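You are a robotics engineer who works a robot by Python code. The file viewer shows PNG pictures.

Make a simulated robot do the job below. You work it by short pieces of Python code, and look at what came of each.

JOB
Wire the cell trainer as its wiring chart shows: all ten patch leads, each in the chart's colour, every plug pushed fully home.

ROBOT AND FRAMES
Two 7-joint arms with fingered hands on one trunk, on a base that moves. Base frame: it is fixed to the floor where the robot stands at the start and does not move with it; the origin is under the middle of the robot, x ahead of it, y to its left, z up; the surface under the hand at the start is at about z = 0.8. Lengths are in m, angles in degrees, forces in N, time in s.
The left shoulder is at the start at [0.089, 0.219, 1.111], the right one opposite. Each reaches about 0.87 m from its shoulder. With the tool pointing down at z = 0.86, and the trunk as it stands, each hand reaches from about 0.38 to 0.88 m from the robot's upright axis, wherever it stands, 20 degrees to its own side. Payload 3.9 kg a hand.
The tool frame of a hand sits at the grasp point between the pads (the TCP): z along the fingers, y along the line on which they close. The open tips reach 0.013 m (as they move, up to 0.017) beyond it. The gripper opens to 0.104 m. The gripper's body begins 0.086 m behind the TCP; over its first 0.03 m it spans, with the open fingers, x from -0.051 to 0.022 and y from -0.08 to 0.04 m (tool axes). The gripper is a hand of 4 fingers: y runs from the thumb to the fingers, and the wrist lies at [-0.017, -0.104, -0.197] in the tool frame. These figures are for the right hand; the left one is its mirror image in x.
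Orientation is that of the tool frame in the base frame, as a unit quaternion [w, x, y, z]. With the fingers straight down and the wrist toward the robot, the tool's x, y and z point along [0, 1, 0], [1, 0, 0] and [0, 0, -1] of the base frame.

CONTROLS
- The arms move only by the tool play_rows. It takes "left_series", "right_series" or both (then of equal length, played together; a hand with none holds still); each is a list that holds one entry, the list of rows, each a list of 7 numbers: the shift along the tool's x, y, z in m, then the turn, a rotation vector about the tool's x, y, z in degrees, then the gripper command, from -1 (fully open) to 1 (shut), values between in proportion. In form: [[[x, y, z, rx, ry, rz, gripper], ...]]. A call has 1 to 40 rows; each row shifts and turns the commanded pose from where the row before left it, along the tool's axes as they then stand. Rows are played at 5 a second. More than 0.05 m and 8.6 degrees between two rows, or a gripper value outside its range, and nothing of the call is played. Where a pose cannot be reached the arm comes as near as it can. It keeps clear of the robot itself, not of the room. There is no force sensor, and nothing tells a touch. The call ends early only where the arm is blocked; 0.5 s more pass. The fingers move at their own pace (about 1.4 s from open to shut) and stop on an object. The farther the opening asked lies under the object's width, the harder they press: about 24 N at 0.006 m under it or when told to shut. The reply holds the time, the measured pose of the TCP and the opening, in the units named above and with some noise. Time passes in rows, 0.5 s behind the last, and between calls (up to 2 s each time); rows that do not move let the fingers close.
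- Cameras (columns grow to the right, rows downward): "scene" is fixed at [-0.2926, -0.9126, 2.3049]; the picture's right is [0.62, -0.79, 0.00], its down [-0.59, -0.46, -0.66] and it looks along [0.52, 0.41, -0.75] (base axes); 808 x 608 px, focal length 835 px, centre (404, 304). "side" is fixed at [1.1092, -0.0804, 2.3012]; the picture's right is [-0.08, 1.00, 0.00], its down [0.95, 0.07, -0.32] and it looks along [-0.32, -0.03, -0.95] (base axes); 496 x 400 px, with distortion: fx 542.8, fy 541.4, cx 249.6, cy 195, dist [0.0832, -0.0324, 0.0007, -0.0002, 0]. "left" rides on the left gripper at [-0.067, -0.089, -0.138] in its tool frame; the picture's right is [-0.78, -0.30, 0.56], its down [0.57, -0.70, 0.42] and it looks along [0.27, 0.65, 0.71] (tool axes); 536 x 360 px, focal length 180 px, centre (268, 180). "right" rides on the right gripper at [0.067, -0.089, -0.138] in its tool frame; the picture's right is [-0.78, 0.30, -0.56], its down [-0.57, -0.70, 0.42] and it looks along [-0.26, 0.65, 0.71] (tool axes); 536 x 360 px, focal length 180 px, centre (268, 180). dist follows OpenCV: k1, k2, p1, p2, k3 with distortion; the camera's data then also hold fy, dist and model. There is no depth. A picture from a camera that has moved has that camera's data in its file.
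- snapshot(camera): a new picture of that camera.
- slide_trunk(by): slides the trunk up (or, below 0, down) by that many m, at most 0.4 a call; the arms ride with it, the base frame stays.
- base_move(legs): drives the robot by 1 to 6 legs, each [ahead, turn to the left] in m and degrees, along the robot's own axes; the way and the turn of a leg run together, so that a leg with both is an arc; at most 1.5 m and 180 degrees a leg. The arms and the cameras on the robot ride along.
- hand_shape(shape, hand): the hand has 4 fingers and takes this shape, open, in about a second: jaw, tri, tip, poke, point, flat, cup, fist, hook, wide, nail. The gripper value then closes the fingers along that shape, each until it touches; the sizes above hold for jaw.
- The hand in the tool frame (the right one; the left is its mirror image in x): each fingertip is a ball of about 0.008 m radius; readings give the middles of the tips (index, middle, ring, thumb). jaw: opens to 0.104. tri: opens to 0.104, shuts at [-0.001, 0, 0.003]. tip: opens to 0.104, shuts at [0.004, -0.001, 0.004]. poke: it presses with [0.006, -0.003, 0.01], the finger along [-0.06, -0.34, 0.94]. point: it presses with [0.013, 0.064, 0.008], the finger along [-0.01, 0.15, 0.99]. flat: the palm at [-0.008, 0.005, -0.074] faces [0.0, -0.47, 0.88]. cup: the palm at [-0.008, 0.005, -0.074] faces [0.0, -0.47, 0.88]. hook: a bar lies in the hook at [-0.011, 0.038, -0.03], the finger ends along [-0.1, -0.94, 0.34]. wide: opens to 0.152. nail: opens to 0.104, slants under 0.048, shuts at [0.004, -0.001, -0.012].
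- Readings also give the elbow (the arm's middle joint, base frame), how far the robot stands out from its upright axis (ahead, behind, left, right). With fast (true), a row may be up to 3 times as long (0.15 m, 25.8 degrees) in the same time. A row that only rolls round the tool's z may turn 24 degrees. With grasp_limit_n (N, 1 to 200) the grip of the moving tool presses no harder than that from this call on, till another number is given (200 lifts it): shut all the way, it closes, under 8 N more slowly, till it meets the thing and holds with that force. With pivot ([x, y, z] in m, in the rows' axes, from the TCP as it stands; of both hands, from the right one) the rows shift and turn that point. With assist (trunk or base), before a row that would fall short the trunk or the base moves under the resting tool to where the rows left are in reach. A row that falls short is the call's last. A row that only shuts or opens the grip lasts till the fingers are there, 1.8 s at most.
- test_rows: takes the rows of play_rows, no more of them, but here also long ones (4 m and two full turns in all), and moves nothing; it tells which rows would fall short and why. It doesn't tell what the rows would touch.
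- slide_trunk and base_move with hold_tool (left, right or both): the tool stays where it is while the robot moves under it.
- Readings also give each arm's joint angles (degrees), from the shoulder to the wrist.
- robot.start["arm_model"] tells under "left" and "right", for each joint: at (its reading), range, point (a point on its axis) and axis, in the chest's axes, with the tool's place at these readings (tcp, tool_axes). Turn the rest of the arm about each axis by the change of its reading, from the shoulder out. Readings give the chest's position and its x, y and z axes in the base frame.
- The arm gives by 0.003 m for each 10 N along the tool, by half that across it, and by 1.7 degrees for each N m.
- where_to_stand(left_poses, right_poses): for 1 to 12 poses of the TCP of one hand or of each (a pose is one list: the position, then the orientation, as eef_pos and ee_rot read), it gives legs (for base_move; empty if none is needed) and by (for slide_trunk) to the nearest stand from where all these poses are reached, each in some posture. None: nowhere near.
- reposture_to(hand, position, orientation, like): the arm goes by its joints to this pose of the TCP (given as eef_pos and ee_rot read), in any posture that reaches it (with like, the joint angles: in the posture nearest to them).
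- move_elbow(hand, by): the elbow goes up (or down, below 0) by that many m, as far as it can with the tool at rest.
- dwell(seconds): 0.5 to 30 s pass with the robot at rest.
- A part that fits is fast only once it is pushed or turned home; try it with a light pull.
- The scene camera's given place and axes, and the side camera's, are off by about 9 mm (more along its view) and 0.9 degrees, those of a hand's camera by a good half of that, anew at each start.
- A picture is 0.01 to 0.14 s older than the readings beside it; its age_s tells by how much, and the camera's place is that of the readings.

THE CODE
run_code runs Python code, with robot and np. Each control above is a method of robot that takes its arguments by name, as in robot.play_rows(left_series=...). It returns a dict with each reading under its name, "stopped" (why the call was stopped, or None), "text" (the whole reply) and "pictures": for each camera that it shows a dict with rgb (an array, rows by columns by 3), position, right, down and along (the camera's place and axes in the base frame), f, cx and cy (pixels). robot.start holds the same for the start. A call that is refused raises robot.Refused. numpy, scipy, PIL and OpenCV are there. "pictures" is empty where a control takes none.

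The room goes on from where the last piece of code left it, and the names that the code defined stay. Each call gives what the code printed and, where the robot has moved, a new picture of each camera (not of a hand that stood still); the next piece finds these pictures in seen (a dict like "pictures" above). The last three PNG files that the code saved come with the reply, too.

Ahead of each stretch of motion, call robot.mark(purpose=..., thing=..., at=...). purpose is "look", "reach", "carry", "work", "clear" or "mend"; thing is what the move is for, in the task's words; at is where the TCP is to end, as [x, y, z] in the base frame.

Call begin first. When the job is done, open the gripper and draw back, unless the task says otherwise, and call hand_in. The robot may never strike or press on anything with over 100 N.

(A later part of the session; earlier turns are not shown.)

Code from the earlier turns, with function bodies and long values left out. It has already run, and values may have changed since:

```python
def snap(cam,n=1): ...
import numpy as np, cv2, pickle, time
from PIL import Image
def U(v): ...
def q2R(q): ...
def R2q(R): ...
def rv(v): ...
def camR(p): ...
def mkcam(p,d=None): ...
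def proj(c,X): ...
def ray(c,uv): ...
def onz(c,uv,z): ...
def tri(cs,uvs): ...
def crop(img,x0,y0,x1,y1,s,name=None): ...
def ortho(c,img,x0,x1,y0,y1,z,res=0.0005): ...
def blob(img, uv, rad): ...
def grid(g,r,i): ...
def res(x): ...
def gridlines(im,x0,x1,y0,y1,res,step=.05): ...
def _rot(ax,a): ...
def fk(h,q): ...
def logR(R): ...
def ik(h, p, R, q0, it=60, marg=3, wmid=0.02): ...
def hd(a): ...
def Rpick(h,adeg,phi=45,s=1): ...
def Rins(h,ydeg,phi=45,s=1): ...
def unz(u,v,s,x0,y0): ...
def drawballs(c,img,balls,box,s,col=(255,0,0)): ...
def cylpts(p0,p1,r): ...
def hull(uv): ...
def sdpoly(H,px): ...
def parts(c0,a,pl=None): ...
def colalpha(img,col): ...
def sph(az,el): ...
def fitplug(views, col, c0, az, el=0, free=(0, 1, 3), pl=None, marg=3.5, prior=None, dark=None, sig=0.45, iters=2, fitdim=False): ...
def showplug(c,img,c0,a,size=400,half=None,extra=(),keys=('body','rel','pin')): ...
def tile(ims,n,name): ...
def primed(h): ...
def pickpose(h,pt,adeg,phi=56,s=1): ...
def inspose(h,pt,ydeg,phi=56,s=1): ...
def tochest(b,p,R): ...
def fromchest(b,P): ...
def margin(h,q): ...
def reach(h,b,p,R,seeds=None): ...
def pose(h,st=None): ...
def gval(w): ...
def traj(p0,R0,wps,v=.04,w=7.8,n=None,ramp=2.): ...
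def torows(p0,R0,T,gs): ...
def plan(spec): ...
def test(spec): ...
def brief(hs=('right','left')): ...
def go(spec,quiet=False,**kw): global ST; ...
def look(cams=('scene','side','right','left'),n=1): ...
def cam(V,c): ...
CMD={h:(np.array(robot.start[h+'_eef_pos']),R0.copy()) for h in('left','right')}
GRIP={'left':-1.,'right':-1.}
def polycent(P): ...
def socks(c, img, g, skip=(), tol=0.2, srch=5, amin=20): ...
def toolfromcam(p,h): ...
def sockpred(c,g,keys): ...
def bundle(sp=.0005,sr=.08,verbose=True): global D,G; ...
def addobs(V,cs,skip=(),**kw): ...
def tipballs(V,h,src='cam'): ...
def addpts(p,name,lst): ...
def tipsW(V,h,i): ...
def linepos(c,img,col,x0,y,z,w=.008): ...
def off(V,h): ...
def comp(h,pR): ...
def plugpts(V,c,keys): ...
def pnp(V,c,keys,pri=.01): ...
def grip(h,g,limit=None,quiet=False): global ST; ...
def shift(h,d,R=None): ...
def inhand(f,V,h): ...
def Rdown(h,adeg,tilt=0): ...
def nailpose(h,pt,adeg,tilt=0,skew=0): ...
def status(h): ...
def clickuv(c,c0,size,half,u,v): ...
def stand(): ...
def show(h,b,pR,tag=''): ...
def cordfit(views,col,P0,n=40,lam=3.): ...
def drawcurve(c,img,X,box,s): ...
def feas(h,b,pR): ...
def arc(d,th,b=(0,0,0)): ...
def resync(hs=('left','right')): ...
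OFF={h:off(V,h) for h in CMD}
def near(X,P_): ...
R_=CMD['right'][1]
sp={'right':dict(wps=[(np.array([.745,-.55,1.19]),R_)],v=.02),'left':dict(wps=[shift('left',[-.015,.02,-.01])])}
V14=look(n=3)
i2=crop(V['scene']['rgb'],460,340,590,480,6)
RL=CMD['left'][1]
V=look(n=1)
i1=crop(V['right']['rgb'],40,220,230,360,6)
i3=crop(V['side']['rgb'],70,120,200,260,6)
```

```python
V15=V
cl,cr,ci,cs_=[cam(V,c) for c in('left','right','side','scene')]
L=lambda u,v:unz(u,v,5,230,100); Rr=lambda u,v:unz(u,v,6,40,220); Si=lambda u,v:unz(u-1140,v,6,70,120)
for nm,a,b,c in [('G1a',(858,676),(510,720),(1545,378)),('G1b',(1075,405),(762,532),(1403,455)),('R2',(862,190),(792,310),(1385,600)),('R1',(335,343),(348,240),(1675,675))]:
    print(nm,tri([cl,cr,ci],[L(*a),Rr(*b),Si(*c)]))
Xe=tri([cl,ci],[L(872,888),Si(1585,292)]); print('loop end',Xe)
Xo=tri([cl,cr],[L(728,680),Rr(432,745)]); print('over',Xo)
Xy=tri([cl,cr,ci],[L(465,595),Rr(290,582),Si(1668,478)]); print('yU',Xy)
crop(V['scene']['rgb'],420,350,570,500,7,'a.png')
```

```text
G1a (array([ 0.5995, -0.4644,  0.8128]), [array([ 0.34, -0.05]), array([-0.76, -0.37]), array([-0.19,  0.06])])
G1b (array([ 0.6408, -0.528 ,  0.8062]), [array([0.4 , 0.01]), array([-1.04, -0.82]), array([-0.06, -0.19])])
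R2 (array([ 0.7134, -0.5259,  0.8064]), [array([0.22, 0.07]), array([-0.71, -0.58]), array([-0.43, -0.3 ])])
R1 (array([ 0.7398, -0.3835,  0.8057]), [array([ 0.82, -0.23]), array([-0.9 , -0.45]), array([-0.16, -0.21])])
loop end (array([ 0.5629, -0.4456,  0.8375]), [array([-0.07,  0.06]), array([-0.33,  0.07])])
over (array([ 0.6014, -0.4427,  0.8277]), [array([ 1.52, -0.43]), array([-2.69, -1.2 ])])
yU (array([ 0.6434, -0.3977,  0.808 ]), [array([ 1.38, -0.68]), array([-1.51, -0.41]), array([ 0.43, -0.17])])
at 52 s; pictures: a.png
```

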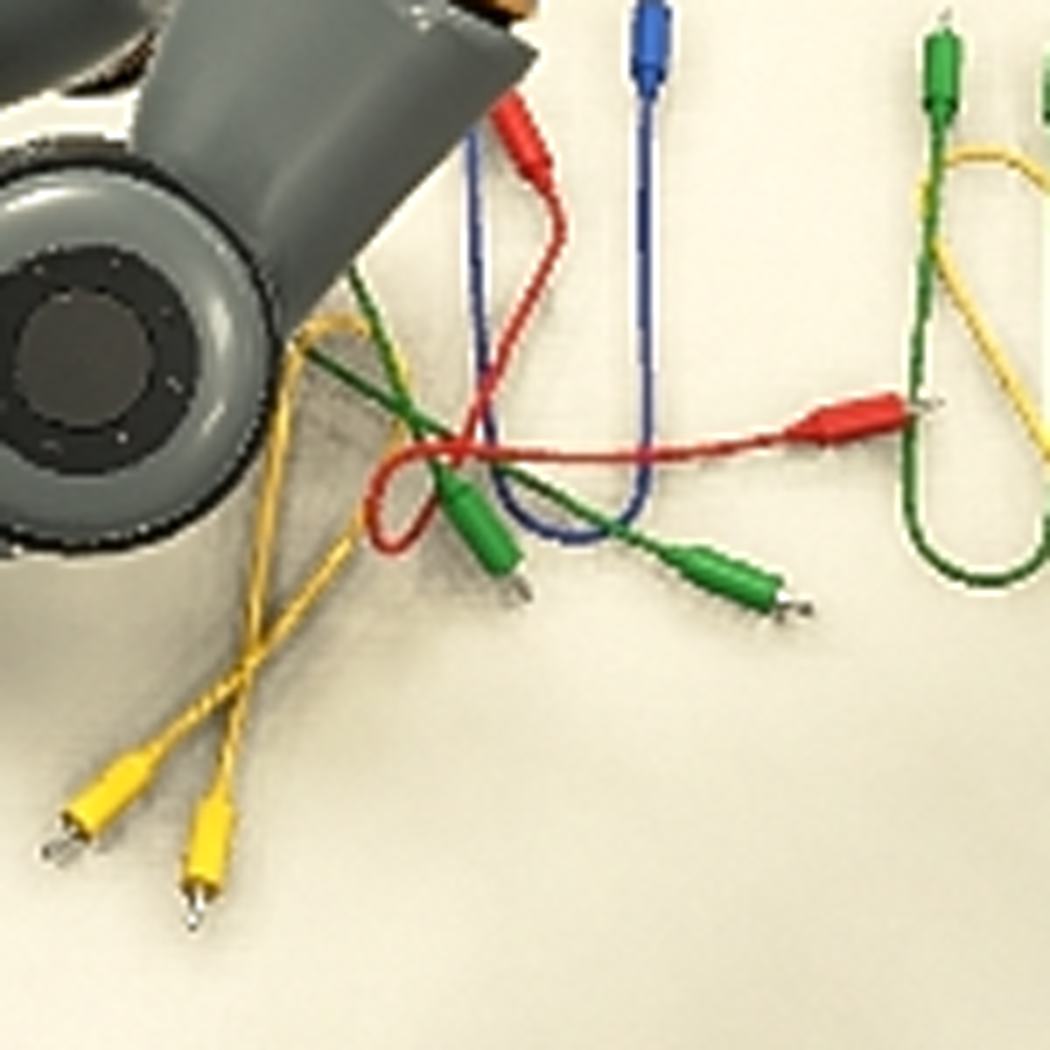

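```python
P0=[Xo[0]+(np.array([.700,-.516,.808])-Xo[0])*t for t in np.linspace(0.05,1,5)]
XR=cordfit([(cam(V,c),V[c]['rgbf']) for c in('left','right','side','scene')],'r',P0,n=21); print(XR[::2])
pr=XR[9]; t=XR[11]-XR[7]; az=np.degrees(np.arctan2(t[1],t[0])); print(pr,az)
robot.mark(purpose='mend',thing='red patch lead, off the green plug',at=[float(x) for x in pr])
ST=robot.hand_shape(shape='tip',hand='right'); GRIP['right']=-1.
pR=inspose('right',pr+[0,0,.035],az+90,0,-1)
sp={'right':dict(wps=[inspose('right',pr+[.03,-.06,.14],az+85,0,-1),pR],g=gval(.026),gr=(0,1e-3))}
test(sp); r=go(sp)
V=look(n=1)
```

```text
[[ 0.6095 -0.4458  0.8356]
 [ 0.6176 -0.4516  0.8294]
 [ 0.6265 -0.4576  0.823 ]
 [ 0.6359 -0.4639  0.8169]
 [ 0.6455 -0.4708  0.8116]
 [ 0.6551 -0.4781  0.8075]
 [ 0.6644 -0.486   0.805 ]
 [ 0.6735 -0.4941  0.8038]
 [ 0.6823 -0.5019  0.8036]
 [ 0.691  -0.5091  0.8038]
 [ 0.6994 -0.5152  0.8042]]
[ 0.6503 -0.4744  0.8094] -37.62844761758013
12 rows: every row is in reach
right fingertips at the last pose, as now bent (base frame): [[0.693, -0.432, 0.848], [0.655, -0.489, 0.894], [0.664, -0.506, 0.902], [0.606, -0.51, 0.844]]
12 rows
right pos [ 0.6535 -0.4756  0.8488] err mm [0.3 1.5 0.7] deg [-0.15 -0.14  0.15] w 0.025 q [38.8, 41.3, -23.3, 94.2, 75.2, -77.0, -29.3] el [ 0.24 -0.51  0.95]
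   tips [[0.0097, 0.0194, 0.0051], [-0.0113, -0.0042, -0.0462], [-0.0308, -0.0066, -0.0547], [0.0001, -0.0208, 0.0032]]
clock 56.2 chest [0.1777, -0.0447, 1.0996] base [0.1775, -0.0429, -28.4]
at 56 s; pictures: scene, right, side
```

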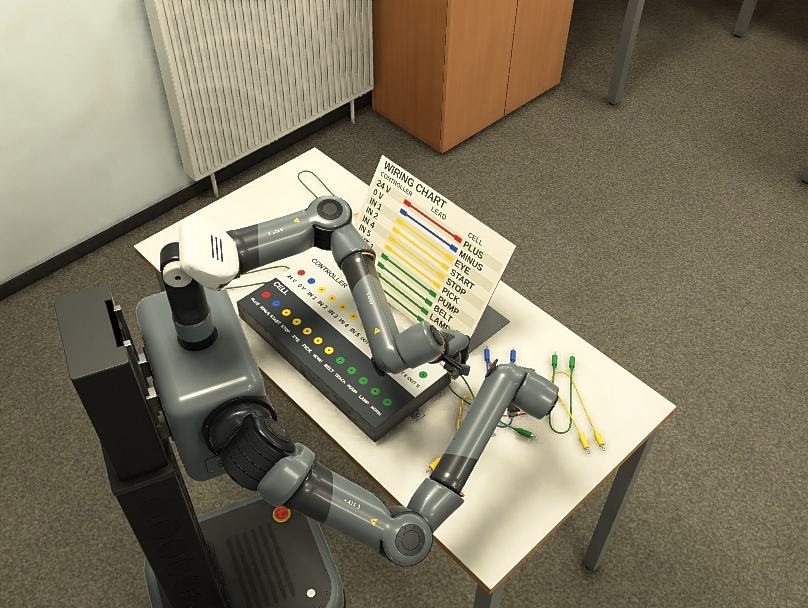

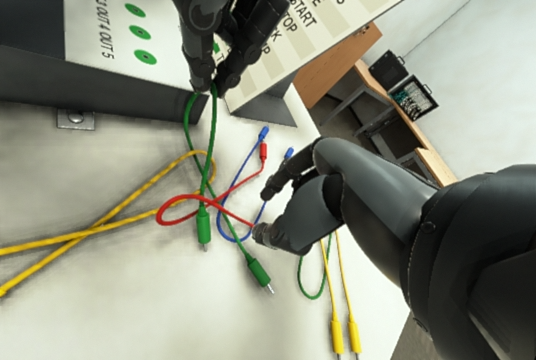

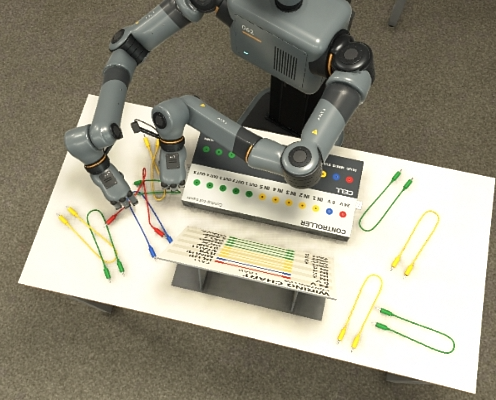

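```python
V16=V; addobs(V,['right'],tol=.3,srch=5)
XR2=cordfit([(cam(V,'right'),V['right']['rgbf']),(cam(V15,'left'),V15['left']['rgbf']),(cam(V15,'side'),V15['side']['rgbf']),(cam(V15,'scene'),V15['scene']['rgbf'])],'r',XR[[0,3,6,9,12]],n=13); print(XR2)
pr=XR2[np.argmin(np.abs(XR2[:,0]-.623))]; print(pr)
OFF['right']=off(V,'right')
pR=inspose('right',pr+[0,0,-.0015],az+90,0,-1)
r=go({'right':dict(wps=[comp('right',(pR[0]+[0,0,.02],pR[1])),comp('right',pR)],v=.015,g=gval(.017),gr=(0,1e-3))})
V=look(('right','left'))
tb=tipballs(V,'right'); mid=(tb[0][0]+tb[1][0])/2
q=near(XR2,mid); print(q-mid)
tile([showplug(cam(V,c),V[c]['rgb'],mid,None,750,half=hh,extra=[(b[0],.007) for b in tb]+[(q,0)]) for c,hh in(('right',55),('left',55))],2,'a.png')
```

```text
right 3 area 0.91 off [0.2  0.55]
[[ 0.61   -0.446   0.8358]
 [ 0.6136 -0.4484  0.8326]
 [ 0.6177 -0.4512  0.8292]
 [ 0.6223 -0.4543  0.8258]
 [ 0.6271 -0.4577  0.8225]
 [ 0.632  -0.461   0.8193]
 [ 0.6368 -0.4644  0.8164]
 [ 0.6414 -0.4676  0.8138]
 [ 0.6459 -0.4708  0.8115]
 [ 0.6504 -0.4741  0.8095]
 [ 0.6549 -0.4776  0.8077]
 [ 0.6596 -0.4814  0.8061]
 [ 0.6645 -0.4856  0.8046]]
[ 0.6223 -0.4543  0.8258]
5 rows
right pos [ 0.6246 -0.4573  0.8257] err mm [-0.4  0.7 -1.1] deg [ 0.27  0.09 -0.17] w 0.0145 q [31.8, 42.9, -22.8, 102.3, 73.4, -75.3, -26.4] el [ 0.2  -0.51  0.94]
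   tips [[0.0078, 0.0141, 0.0046], [-0.0113, -0.0042, -0.0462], [-0.0308, -0.0066, -0.0547], [-0.0003, -0.0168, 0.0029]]
clock 57.6 chest [0.1776, -0.0446, 1.0996] base [0.1775, -0.0429, -28.4]
[ 0.0015 -0.0003  0.0024]
at 58 s; pictures: scene, right, side, a.png
```

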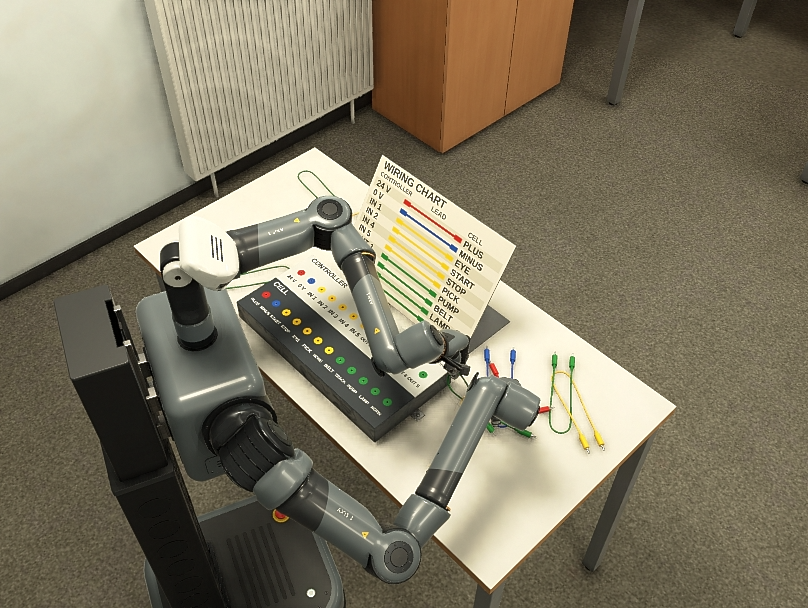

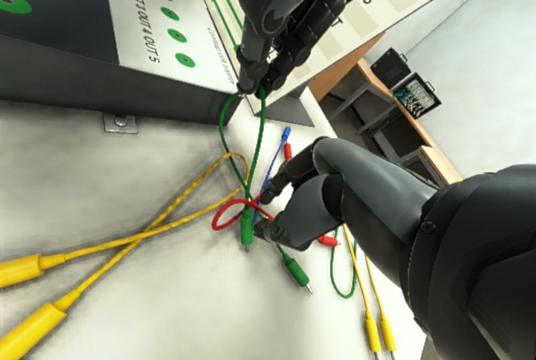

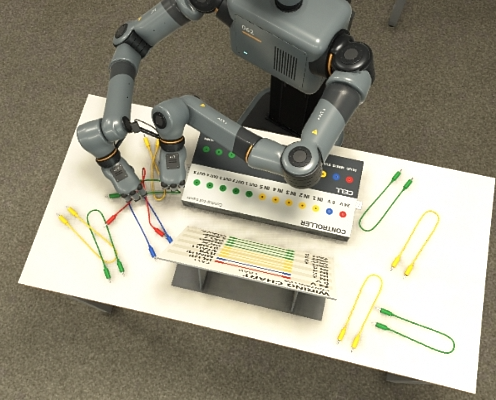

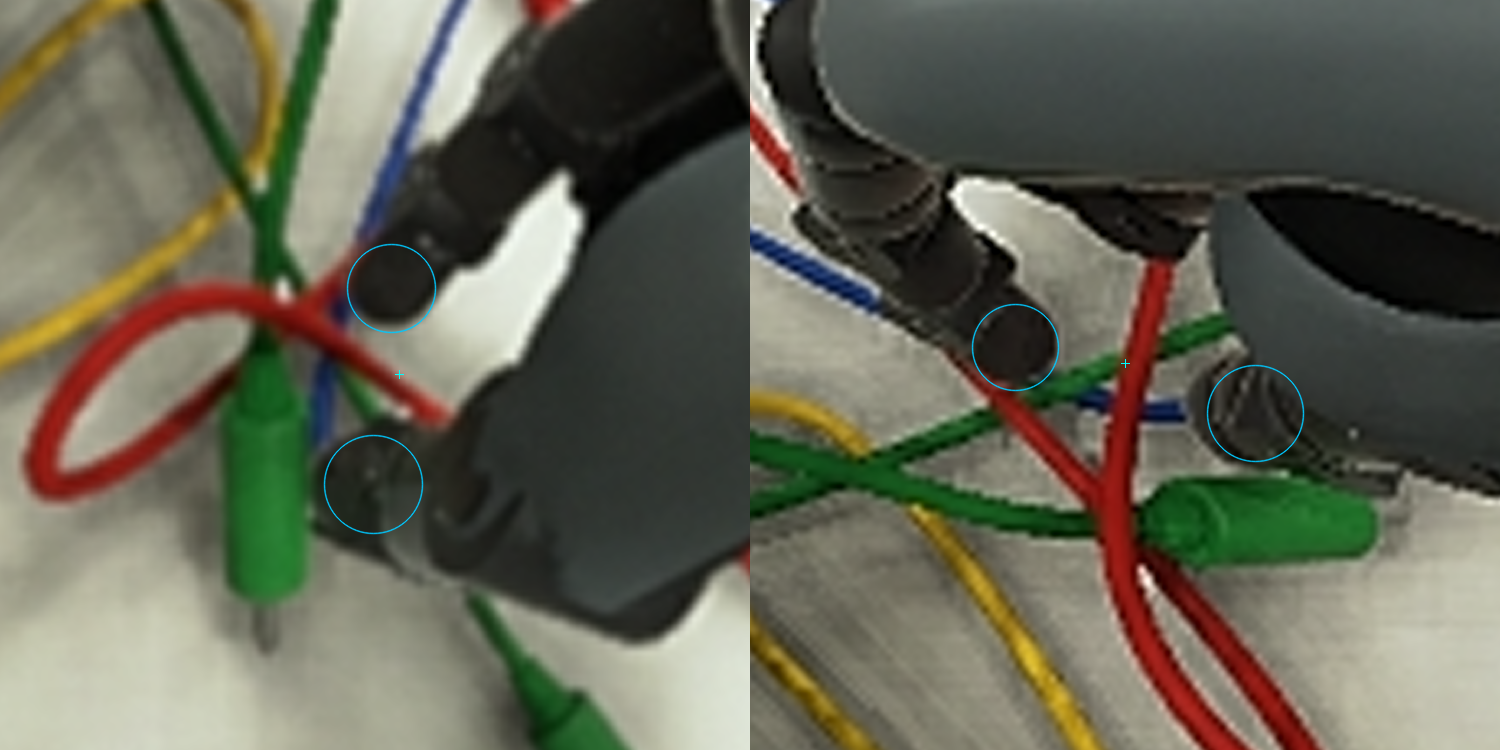

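```python
grip('right',1,10)
RL=CMD['left'][1]; RR_=CMD['right'][1]
sp={'right':dict(wps=[shift('right',[.008,-.006,.016]),shift('right',[.008,-.05,.03])],v=.012),'left':dict(wps=[shift('left',[0,.004,.004]),shift('left',[-.01,.035,.02])],v=.012)}
r=go(sp)
V=look(n=1)
i1=crop(V['right']['rgb'],130,80,380,330,4); i2=crop(V['left']['rgb'],230,70,480,320,4)
Image.fromarray(np.hstack([i1,i2])).save('a.png')
```

```text
right pos [ 0.6246 -0.4573  0.8254] err mm [-0.4  0.7 -1.4] deg [ 0.27  0.09 -0.17] w 0.0002 q [31.8, 42.9, -22.8, 102.2, 73.4, -75.2, -26.4] el [ 0.2  -0.51  0.94]
   tips [[0.0066, 0.0052, 0.0058], [-0.0113, -0.0042, -0.0462], [-0.0308, -0.0066, -0.0547], [0.0, -0.0068, 0.0039]]
clock 58.7 chest [0.1776, -0.0446, 1.0996] base [0.1775, -0.0429, -28.4]
7 rows
right pos [ 0.6329 -0.5054  0.8575] err mm [-0.1  2.6  0.7] deg [ 0.27  0.09 -0.17] w 0.0002 q [37.6, 45.0, -20.3, 94.3, 79.1, -78.7, -31.5] el [ 0.22 -0.52  0.96]
   tips [[0.0077, 0.006, 0.0049], [-0.0111, -0.0017, -0.0563], [-0.0306, -0.0039, -0.064], [-0.0017, -0.0045, 0.0039]]
left pos [ 0.6121 -0.3189  0.9156] err mm [0.1 1.1 0.6] deg [ 0.08 -0.02  0.07] w 0.0 q [93.7, 35.7, -85.7, 116.3, 64.2, -102.1, 139.9] el [0.64 0.02 1.16]
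   tips [[-0.0071, 0.0053, 0.0045], [0.0113, -0.0021, -0.0569], [0.0303, -0.0041, -0.0641], [0.0001, -0.0077, 0.0028]]
clock 60.6 chest [0.1775, -0.0449, 1.0973] base [0.1775, -0.0429, -28.4]
at 61 s; pictures: scene, right, left, side, a.png
```

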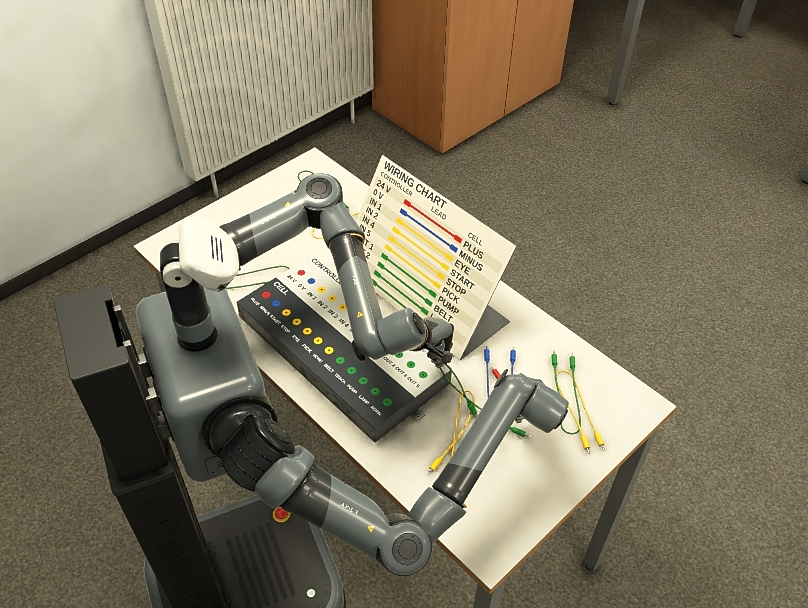

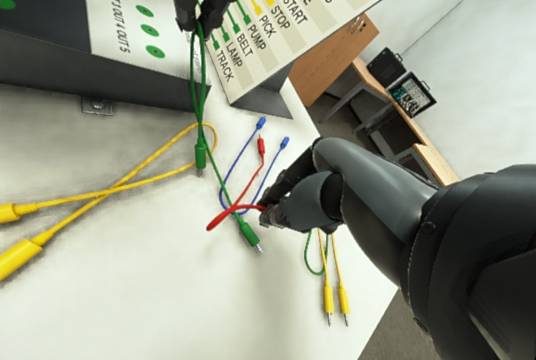

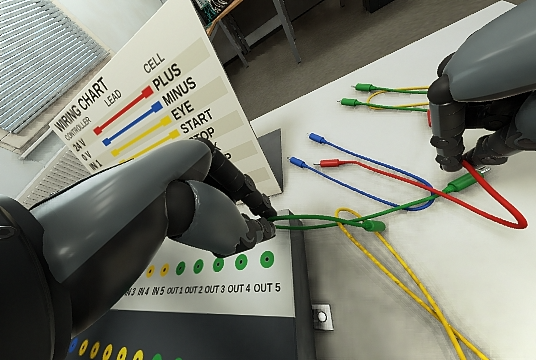

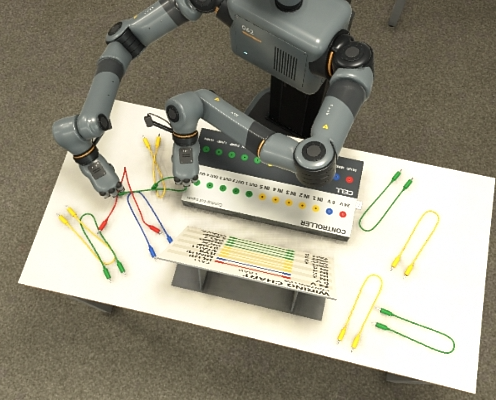

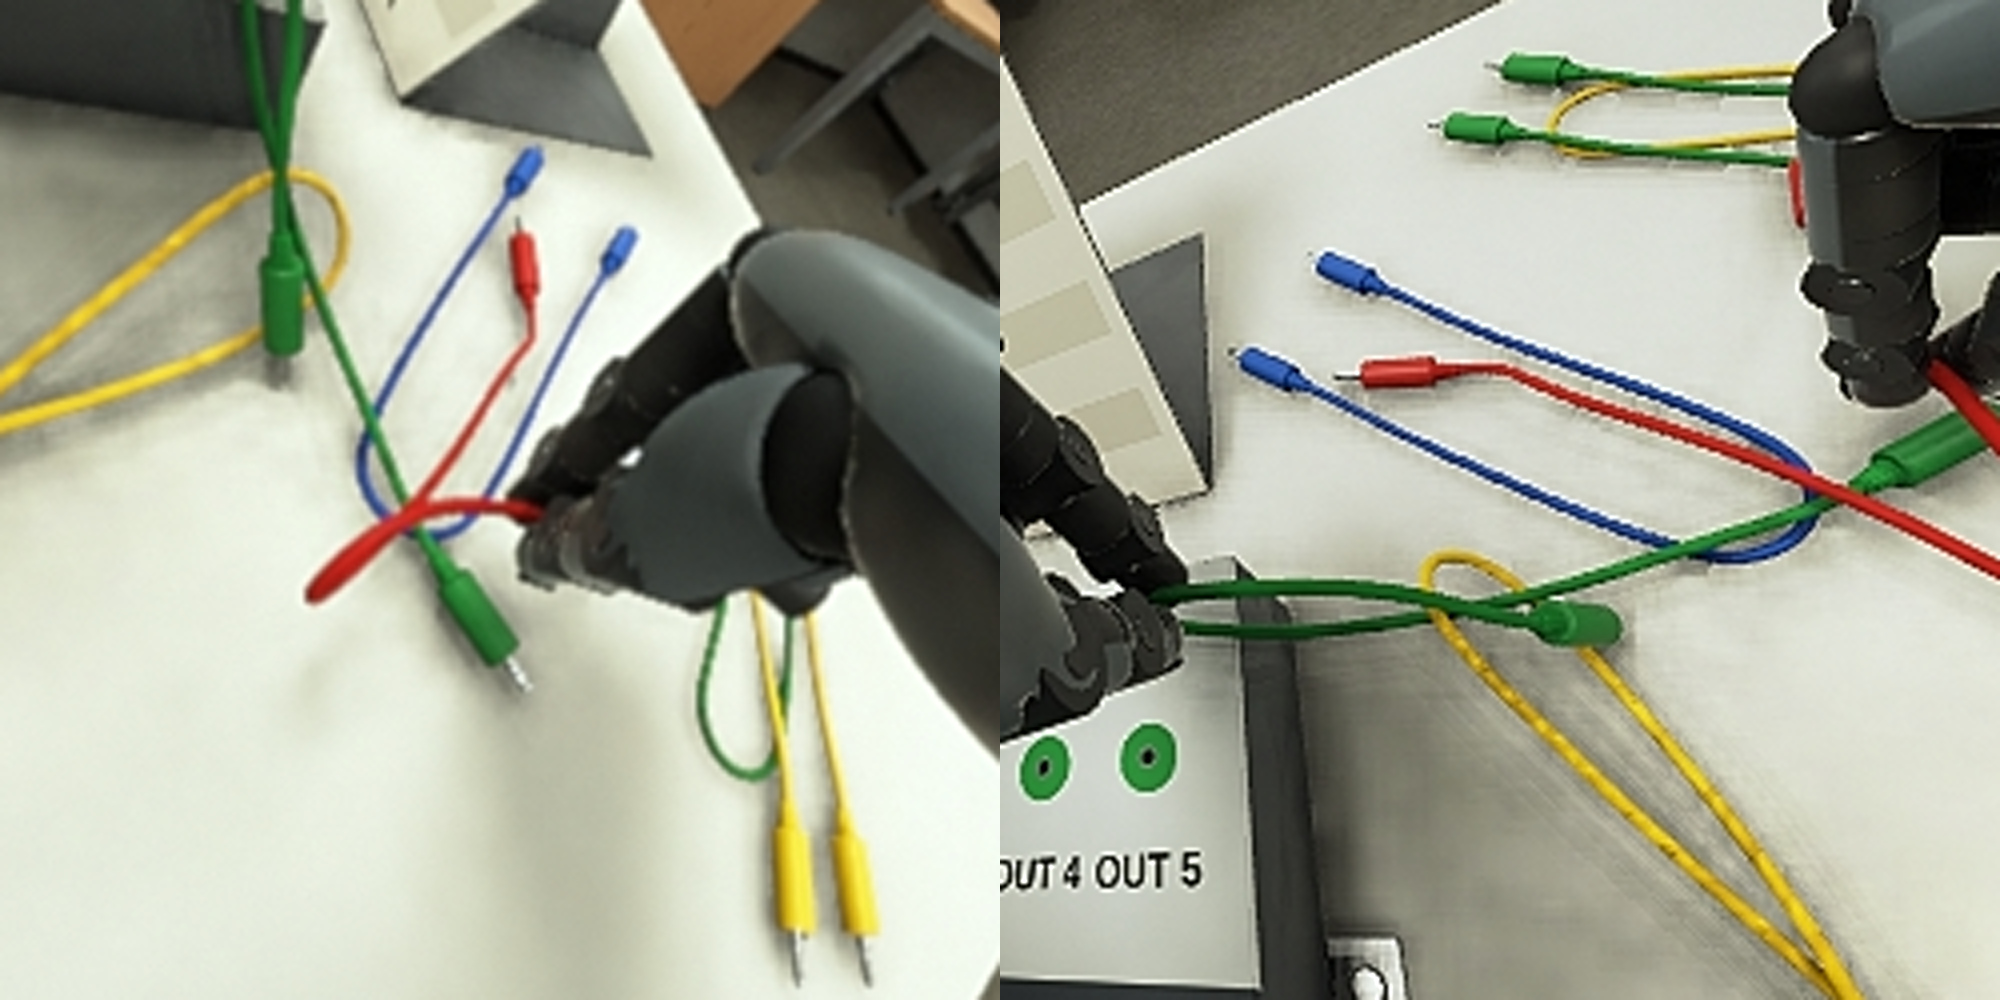

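```python
RL=CMD['left'][1]; RR_=CMD['right'][1]
robot.mark(purpose='mend',thing='red lead aside, green lead out of the yellow loop',at=[.63,-.38,1.1])
sp={'right':dict(wps=[(np.array([.615,-.535,.93]),RR_),(np.array([.53,-.585,.92]),rv([0,0,-10])@RR_),(np.array([.47,-.60,.835]),rv([0,0,-15])@RR_)],v=.022),
    'left':dict(wps=[(np.array([.62,-.33,.97]),rv([0,0,-8])@RL),(np.array([.632,-.375,1.05]),rv([0,0,-18])@RL),(np.array([.635,-.385,1.085]),rv([0,0,-20])@RL)],v=.022)}
test(sp); r=go(sp)
V=look(n=1)
crop(V['scene']['rgb'],400,300,630,550,4.5,'a.png')
```

```text
14 rows: every row is in reach
left fingertips at the last pose, as now bent (base frame): [[0.639, -0.392, 1.081], [0.635, -0.367, 1.141], [0.636, -0.348, 1.146], [0.629, -0.383, 1.082]]
right fingertips at the last pose, as now bent (base frame): [[0.473, -0.59, 0.831], [0.47, -0.611, 0.892], [0.475, -0.63, 0.899], [0.467, -0.602, 0.831]]
14 rows
right pos [ 0.47   -0.5989  0.8359] err mm [0.  1.1 0.9] deg [ 0.3   0.18 -0.08] w 0.0002 q [5.0, 57.4, 4.9, 110.8, 83.1, -76.2, -31.0] el [ 0.06 -0.51  0.95]
   tips [[0.0077, 0.006, 0.0049], [-0.0111, -0.0017, -0.0563], [-0.0306, -0.0039, -0.064], [-0.0022, -0.005, 0.0044]]
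left pos [ 0.6351 -0.3829  1.0845] err mm [ 0.1  2.1 -0.5] deg [0.03 0.06 0.01] w 0.0 q [106.0, 36.3, -73.2, 101.1, 72.7, -96.6, 106.3] el [0.61 0.01 1.22]
   tips [[-0.0071, 0.0053, 0.0045], [0.0113, -0.0021, -0.0569], [0.0303, -0.0041, -0.0641], [0.0001, -0.0077, 0.0028]]
clock 63.9 chest [0.1766, -0.0433, 1.0968] base [0.1775, -0.0429, -28.4]
at 64 s; pictures: scene, right, left, side, a.png
```

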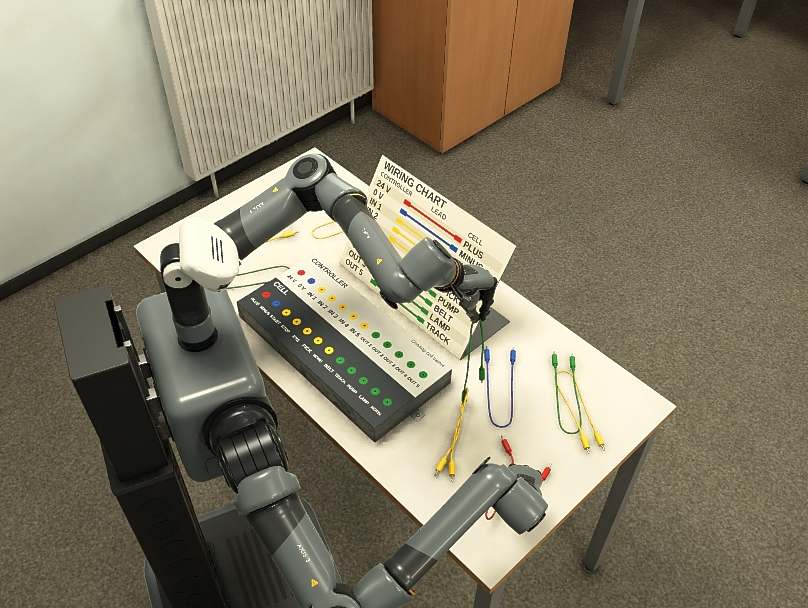

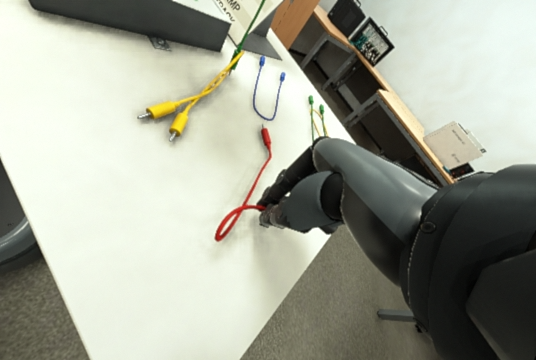

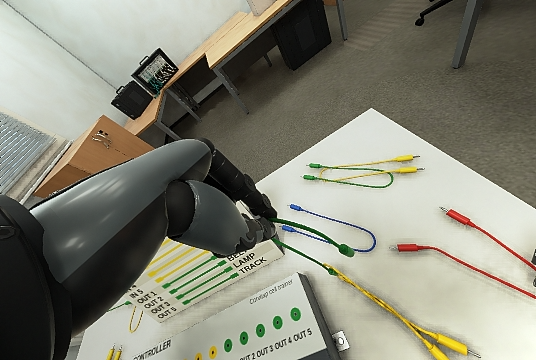

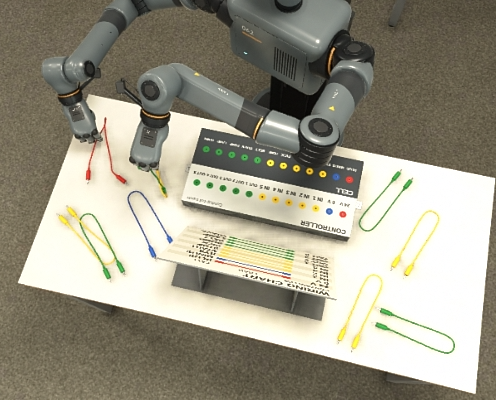

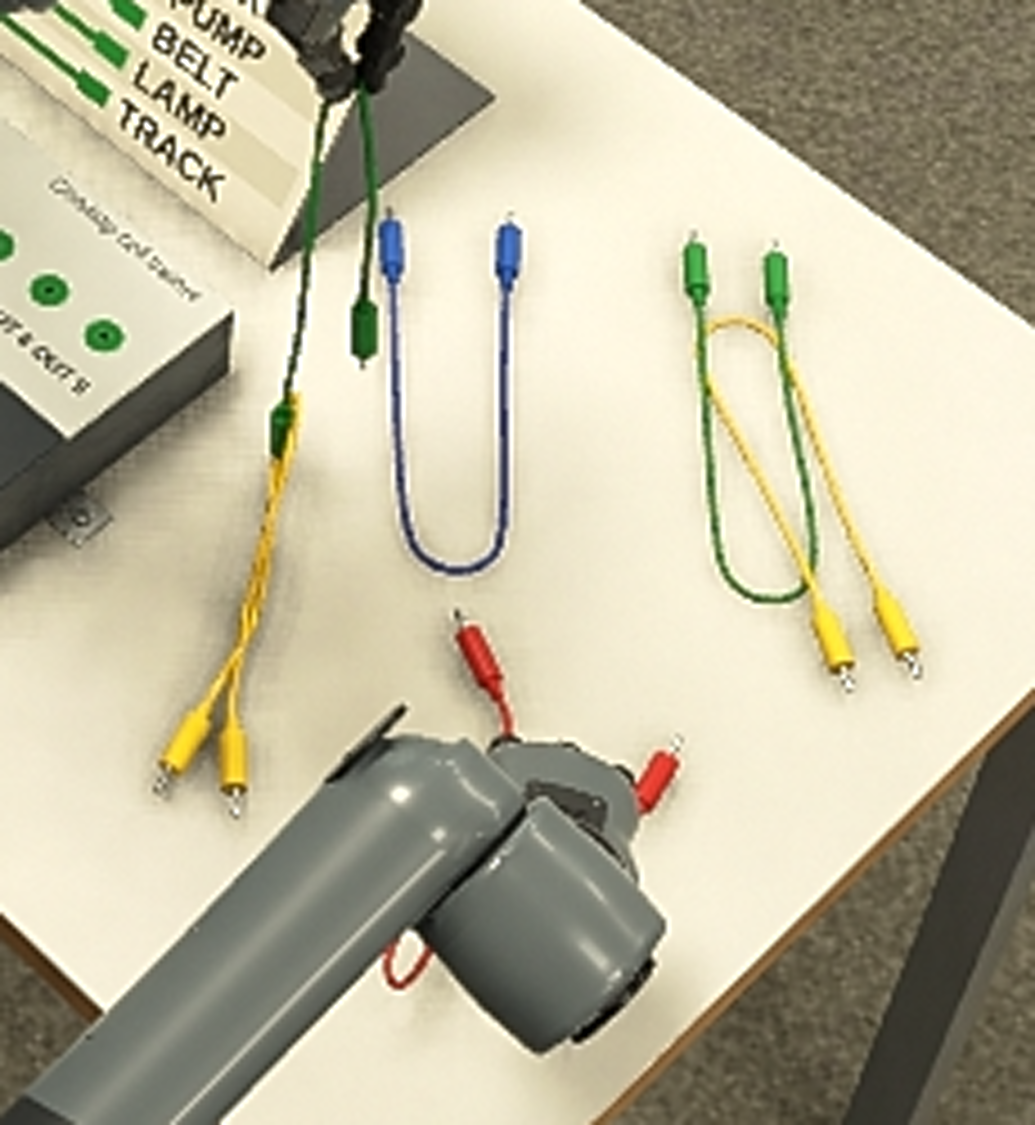

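```python
robot.mark(purpose='clear',thing='red patch lead',at=[.48,-.58,.92])
r=go({'right':dict(T=[shift('right',[0,0,-.012])])},quiet=True)
grip('right',gval(.035),quiet=True)
r=go({'right':dict(wps=[shift('right',[0,0,.05]),(np.array([.52,-.53,.93]),rv([0,0,-8])@CMD['right'][1])],v=.03)})
V=look(n=1)
tile([showplug(cam(V,c),V[c]['rgb'],np.array([.62,-.37,.87]),None,620,half=hh) for c,hh in(('right',75),('left',55),('scene',55))],3,'a.png')
```

```text
7 rows
right pos [ 0.5214 -0.5283  0.9275] err mm [ 1.4  1.7 -2.5] deg [0.07 0.13 0.05] w 0.0348 q [16.5, 60.5, -0.8, 122.7, 76.9, -78.6, -3.0] el [ 0.1  -0.54  0.97]
   tips [[0.0096, 0.0244, 0.0043], [-0.0106, -0.003, -0.0462], [-0.0299, -0.007, -0.0537], [0.0004, -0.026, 0.0032]]
clock 67.9 chest [0.1766, -0.0435, 1.0968] base [0.1775, -0.0429, -28.4]
at 68 s; pictures: scene, right, side, a.png
```

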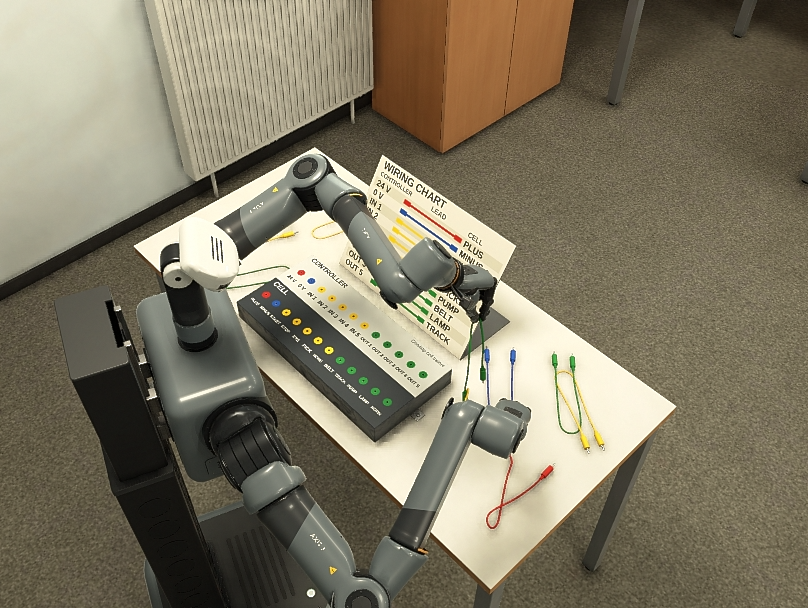

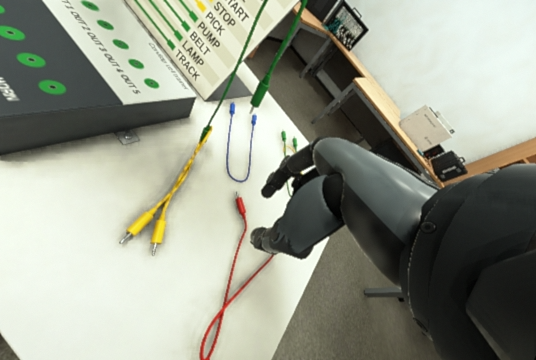

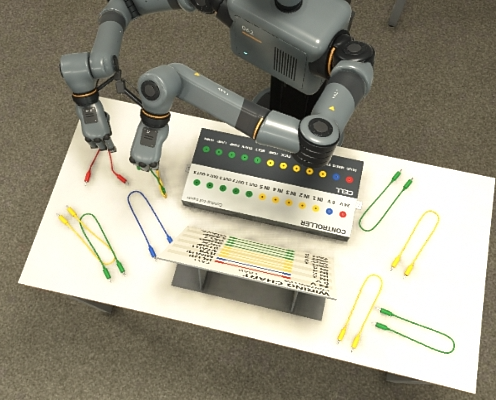

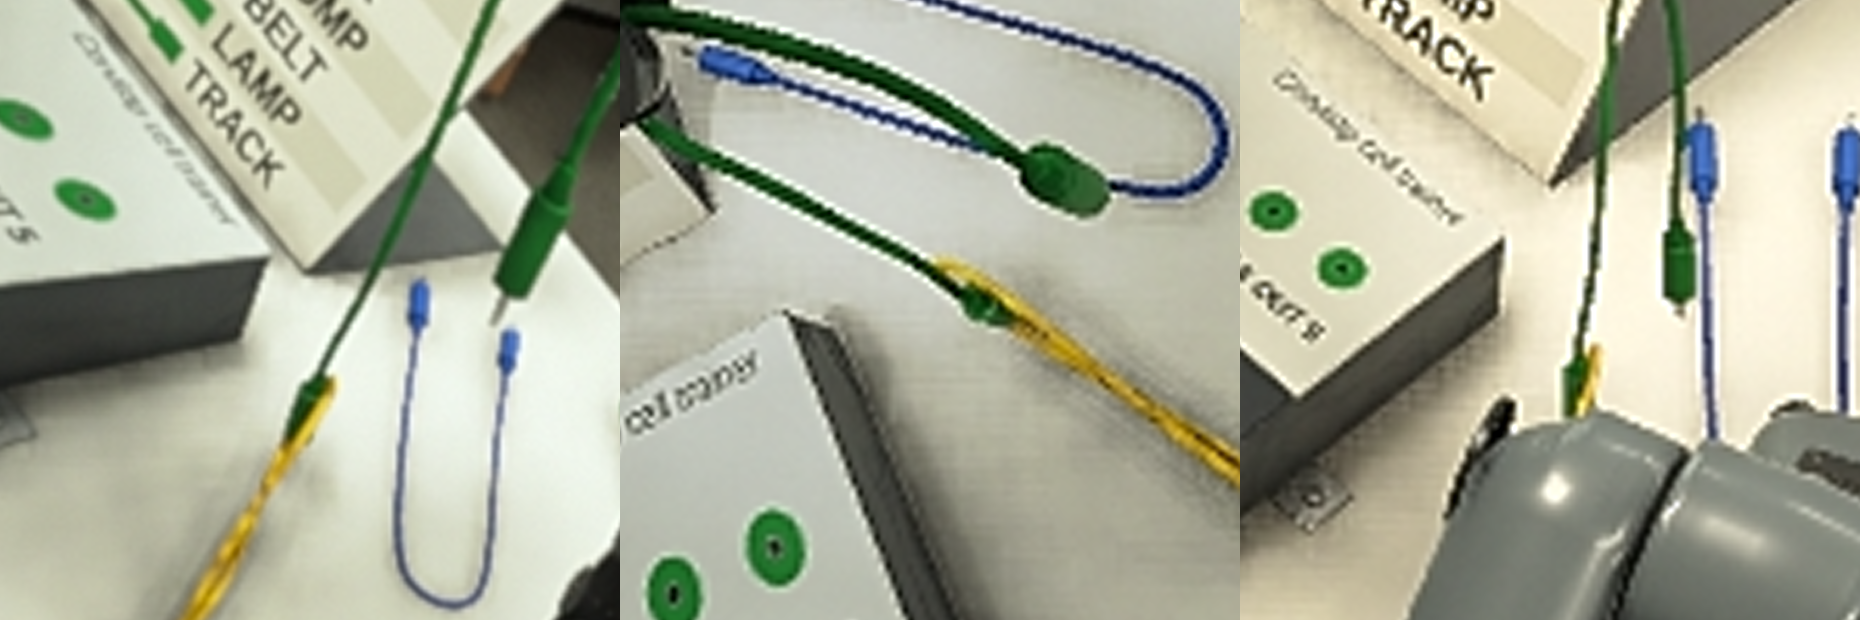

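```python
robot.mark(purpose='carry',thing='green patch lead',at=[.60,-.165,1.215])
ST=robot.slide_trunk(by=.13); resync()
V=look(('scene','right'))
crop(V['scene']['rgb'],400,260,630,550,3.5,'a.png'); brief()
```

```text
right pos [ 0.5196 -0.5284  1.059 ] err mm [0. 0. 0.] deg [0. 0. 0.] w 0.0348 q [16.5, 60.7, -0.7, 122.6, 77.2, -78.5, -3.1] el [ 0.1  -0.54  1.1 ]
   tips [[0.0096, 0.0244, 0.0043], [-0.0106, -0.003, -0.0462], [-0.0299, -0.007, -0.0537], [0.0004, -0.026, 0.0032]]
left pos [ 0.6352 -0.3835  1.2135] err mm [0. 0. 0.] deg [0. 0. 0.] w 0.0 q [106.8, 36.5, -74.1, 101.0, 73.4, -95.9, 106.4] el [0.61 0.01 1.36]
   tips [[-0.0071, 0.0053, 0.0045], [0.0113, -0.0021, -0.0569], [0.0303, -0.0041, -0.0641], [0.0001, -0.0077, 0.0028]]
clock 70.0 chest [0.1771, -0.0446, 1.2255] base [0.1775, -0.0429, -28.4]
at 70 s; pictures: scene, right, left, side, a.png
```

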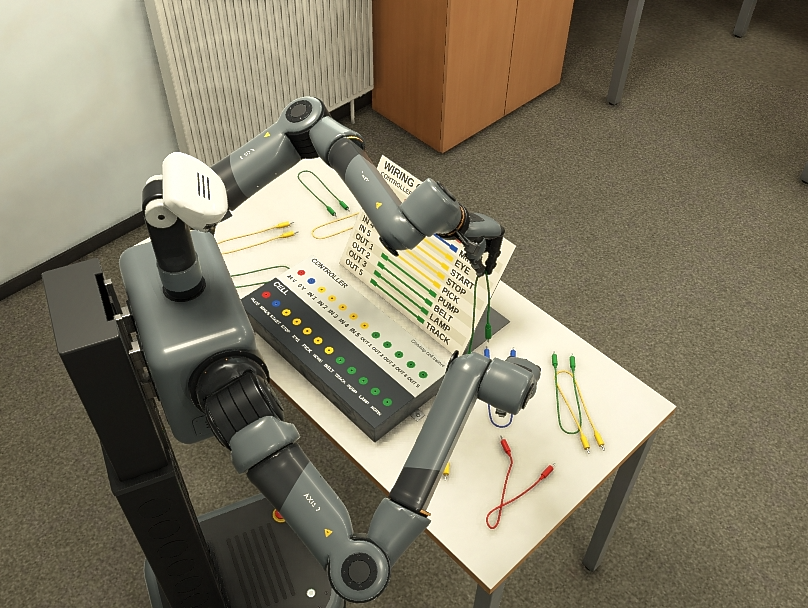

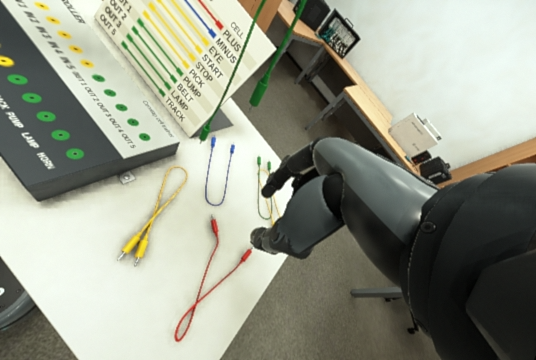

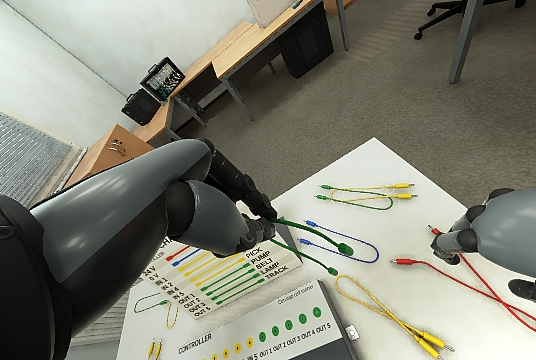

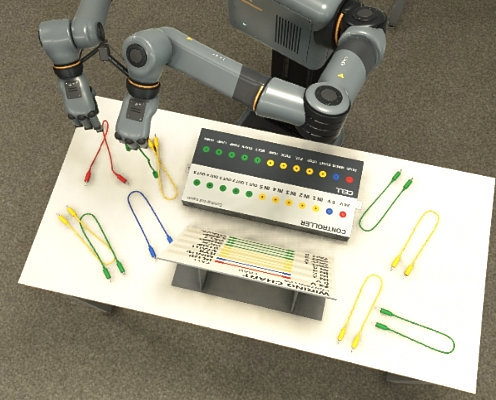

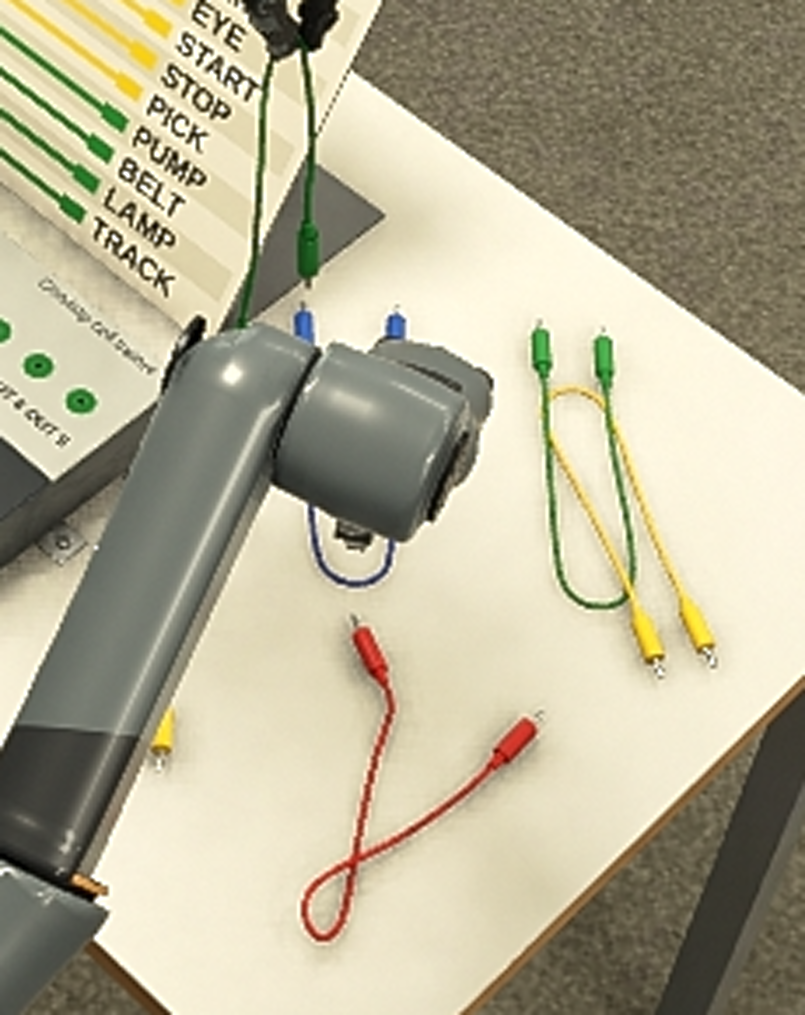

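```python
ST=robot.base_move(legs=[[-.15,20]]); resync(); print(ST['stopped']); brief()
V=look(n=1)
```

```text
None
right pos [ 0.5261 -0.3345  1.0599] err mm [0. 0. 0.] deg [0. 0. 0.] w 0.0348 q [16.6, 60.7, -0.7, 122.6, 77.2, -78.5, -3.1] el [ 0.13 -0.48  1.1 ]
   tips [[0.0096, 0.0244, 0.0043], [-0.0106, -0.003, -0.0462], [-0.0299, -0.007, -0.0537], [0.0004, -0.026, 0.0032]]
left pos [ 0.5838 -0.159   1.215 ] err mm [0. 0. 0.] deg [0. 0. 0.] w 0.0 q [106.8, 36.6, -73.9, 101.2, 73.4, -96.0, 106.4] el [0.42 0.2  1.36]
   tips [[-0.0071, 0.0053, 0.0045], [0.0113, -0.0021, -0.0569], [0.0303, -0.0041, -0.0641], [0.0001, -0.0077, 0.0028]]
clock 72.4 chest [0.0379, 0.0018, 1.2271] base [0.0384, 0.0021, -8.3]
at 73 s; pictures: scene, right, left, side
```

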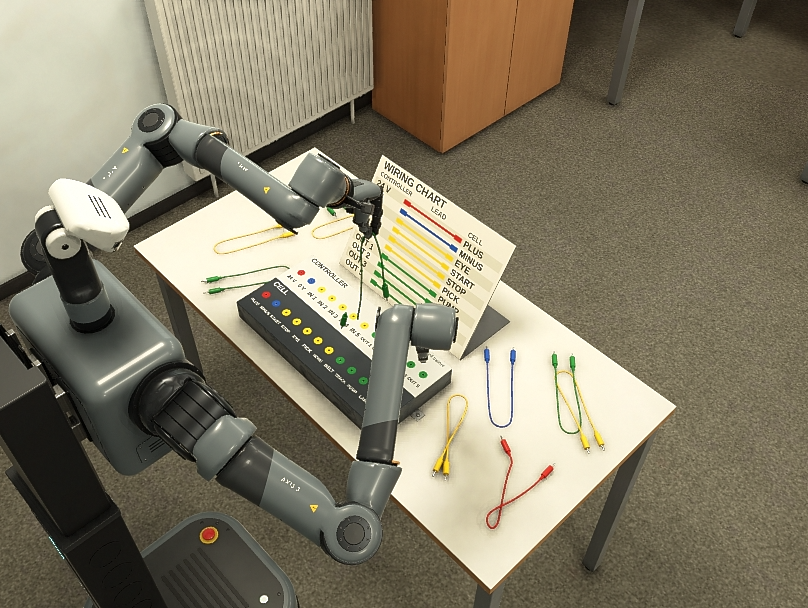

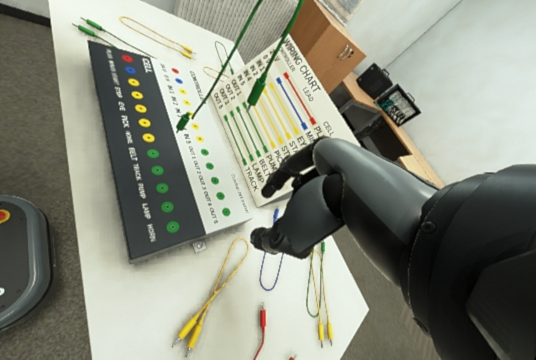

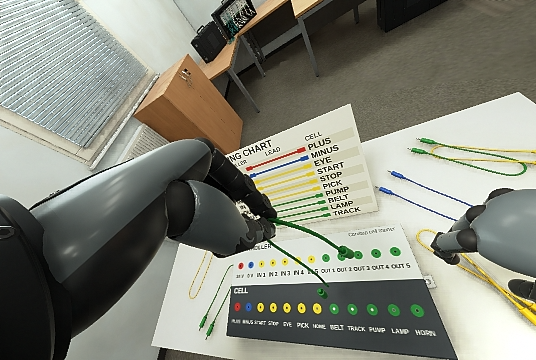

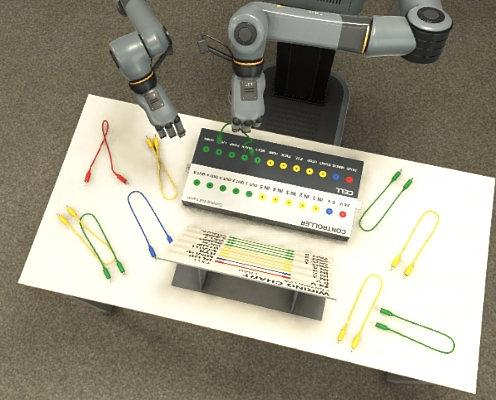

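```python
addobs(V,['left','right'],tol=.2,srch=3); bundle()
ims=[]
for i in range(16):
    p_=robot.snapshot(camera='right')['pictures']['right']; ims.append(crop(p_['rgb'],150,60,290,160,3))
tile(ims,4,'a.png')
```

```text
left 22 area 1.06 off [ 0.19 -0.64]
right 21 area 1.05 off [-0.04 -0.27]
G [ 0.5781 -0.0724  0.8531 -0.151   0.038   0.105 ] sd mm [0.49 0.38 0.75] rms 0.56
scene [-0.61  2.24  3.81] [ 0.576  0.455 -0.236] sd [2.83 2.77 2.19]
side [-0.49 -2.    4.41] [-0.027 -0.6    0.161] sd [3.8  4.12 1.62]
left [ 3.56 -3.22  6.11] [ 0.455 -0.071  0.058] sd [0.54 0.48 0.66]
right [ 0.66  0.45 -8.23] [-0.344 -0.214 -0.309] sd [0.42 0.47 0.71]
   right 22 [ 0.18 -0.23 -0.13] [-0.04   0.014  0.008]
   right 6 [-0.05  0.14 -0.31] [-0.02  -0.088 -0.056]
   right 7 [-0.21  0.07  0.55] [ 0.027  0.054 -0.011]
   left 16 [ 0.1  -0.04  0.15] [-0.023 -0.015  0.003]
   left 6 [ 0.09  0.33 -0.06] [-0.019  0.029 -0.001]
   right 3 [ 0.05  0.39 -0.  ] [0.003 0.001 0.01 ]
   left 22 [ 0.27 -0.29 -0.01] [0.092 0.026 0.018]
   right 21 [ 0.04 -0.36 -0.03] [ 0.013 -0.011  0.027]
at 76 s; pictures: a.png
```

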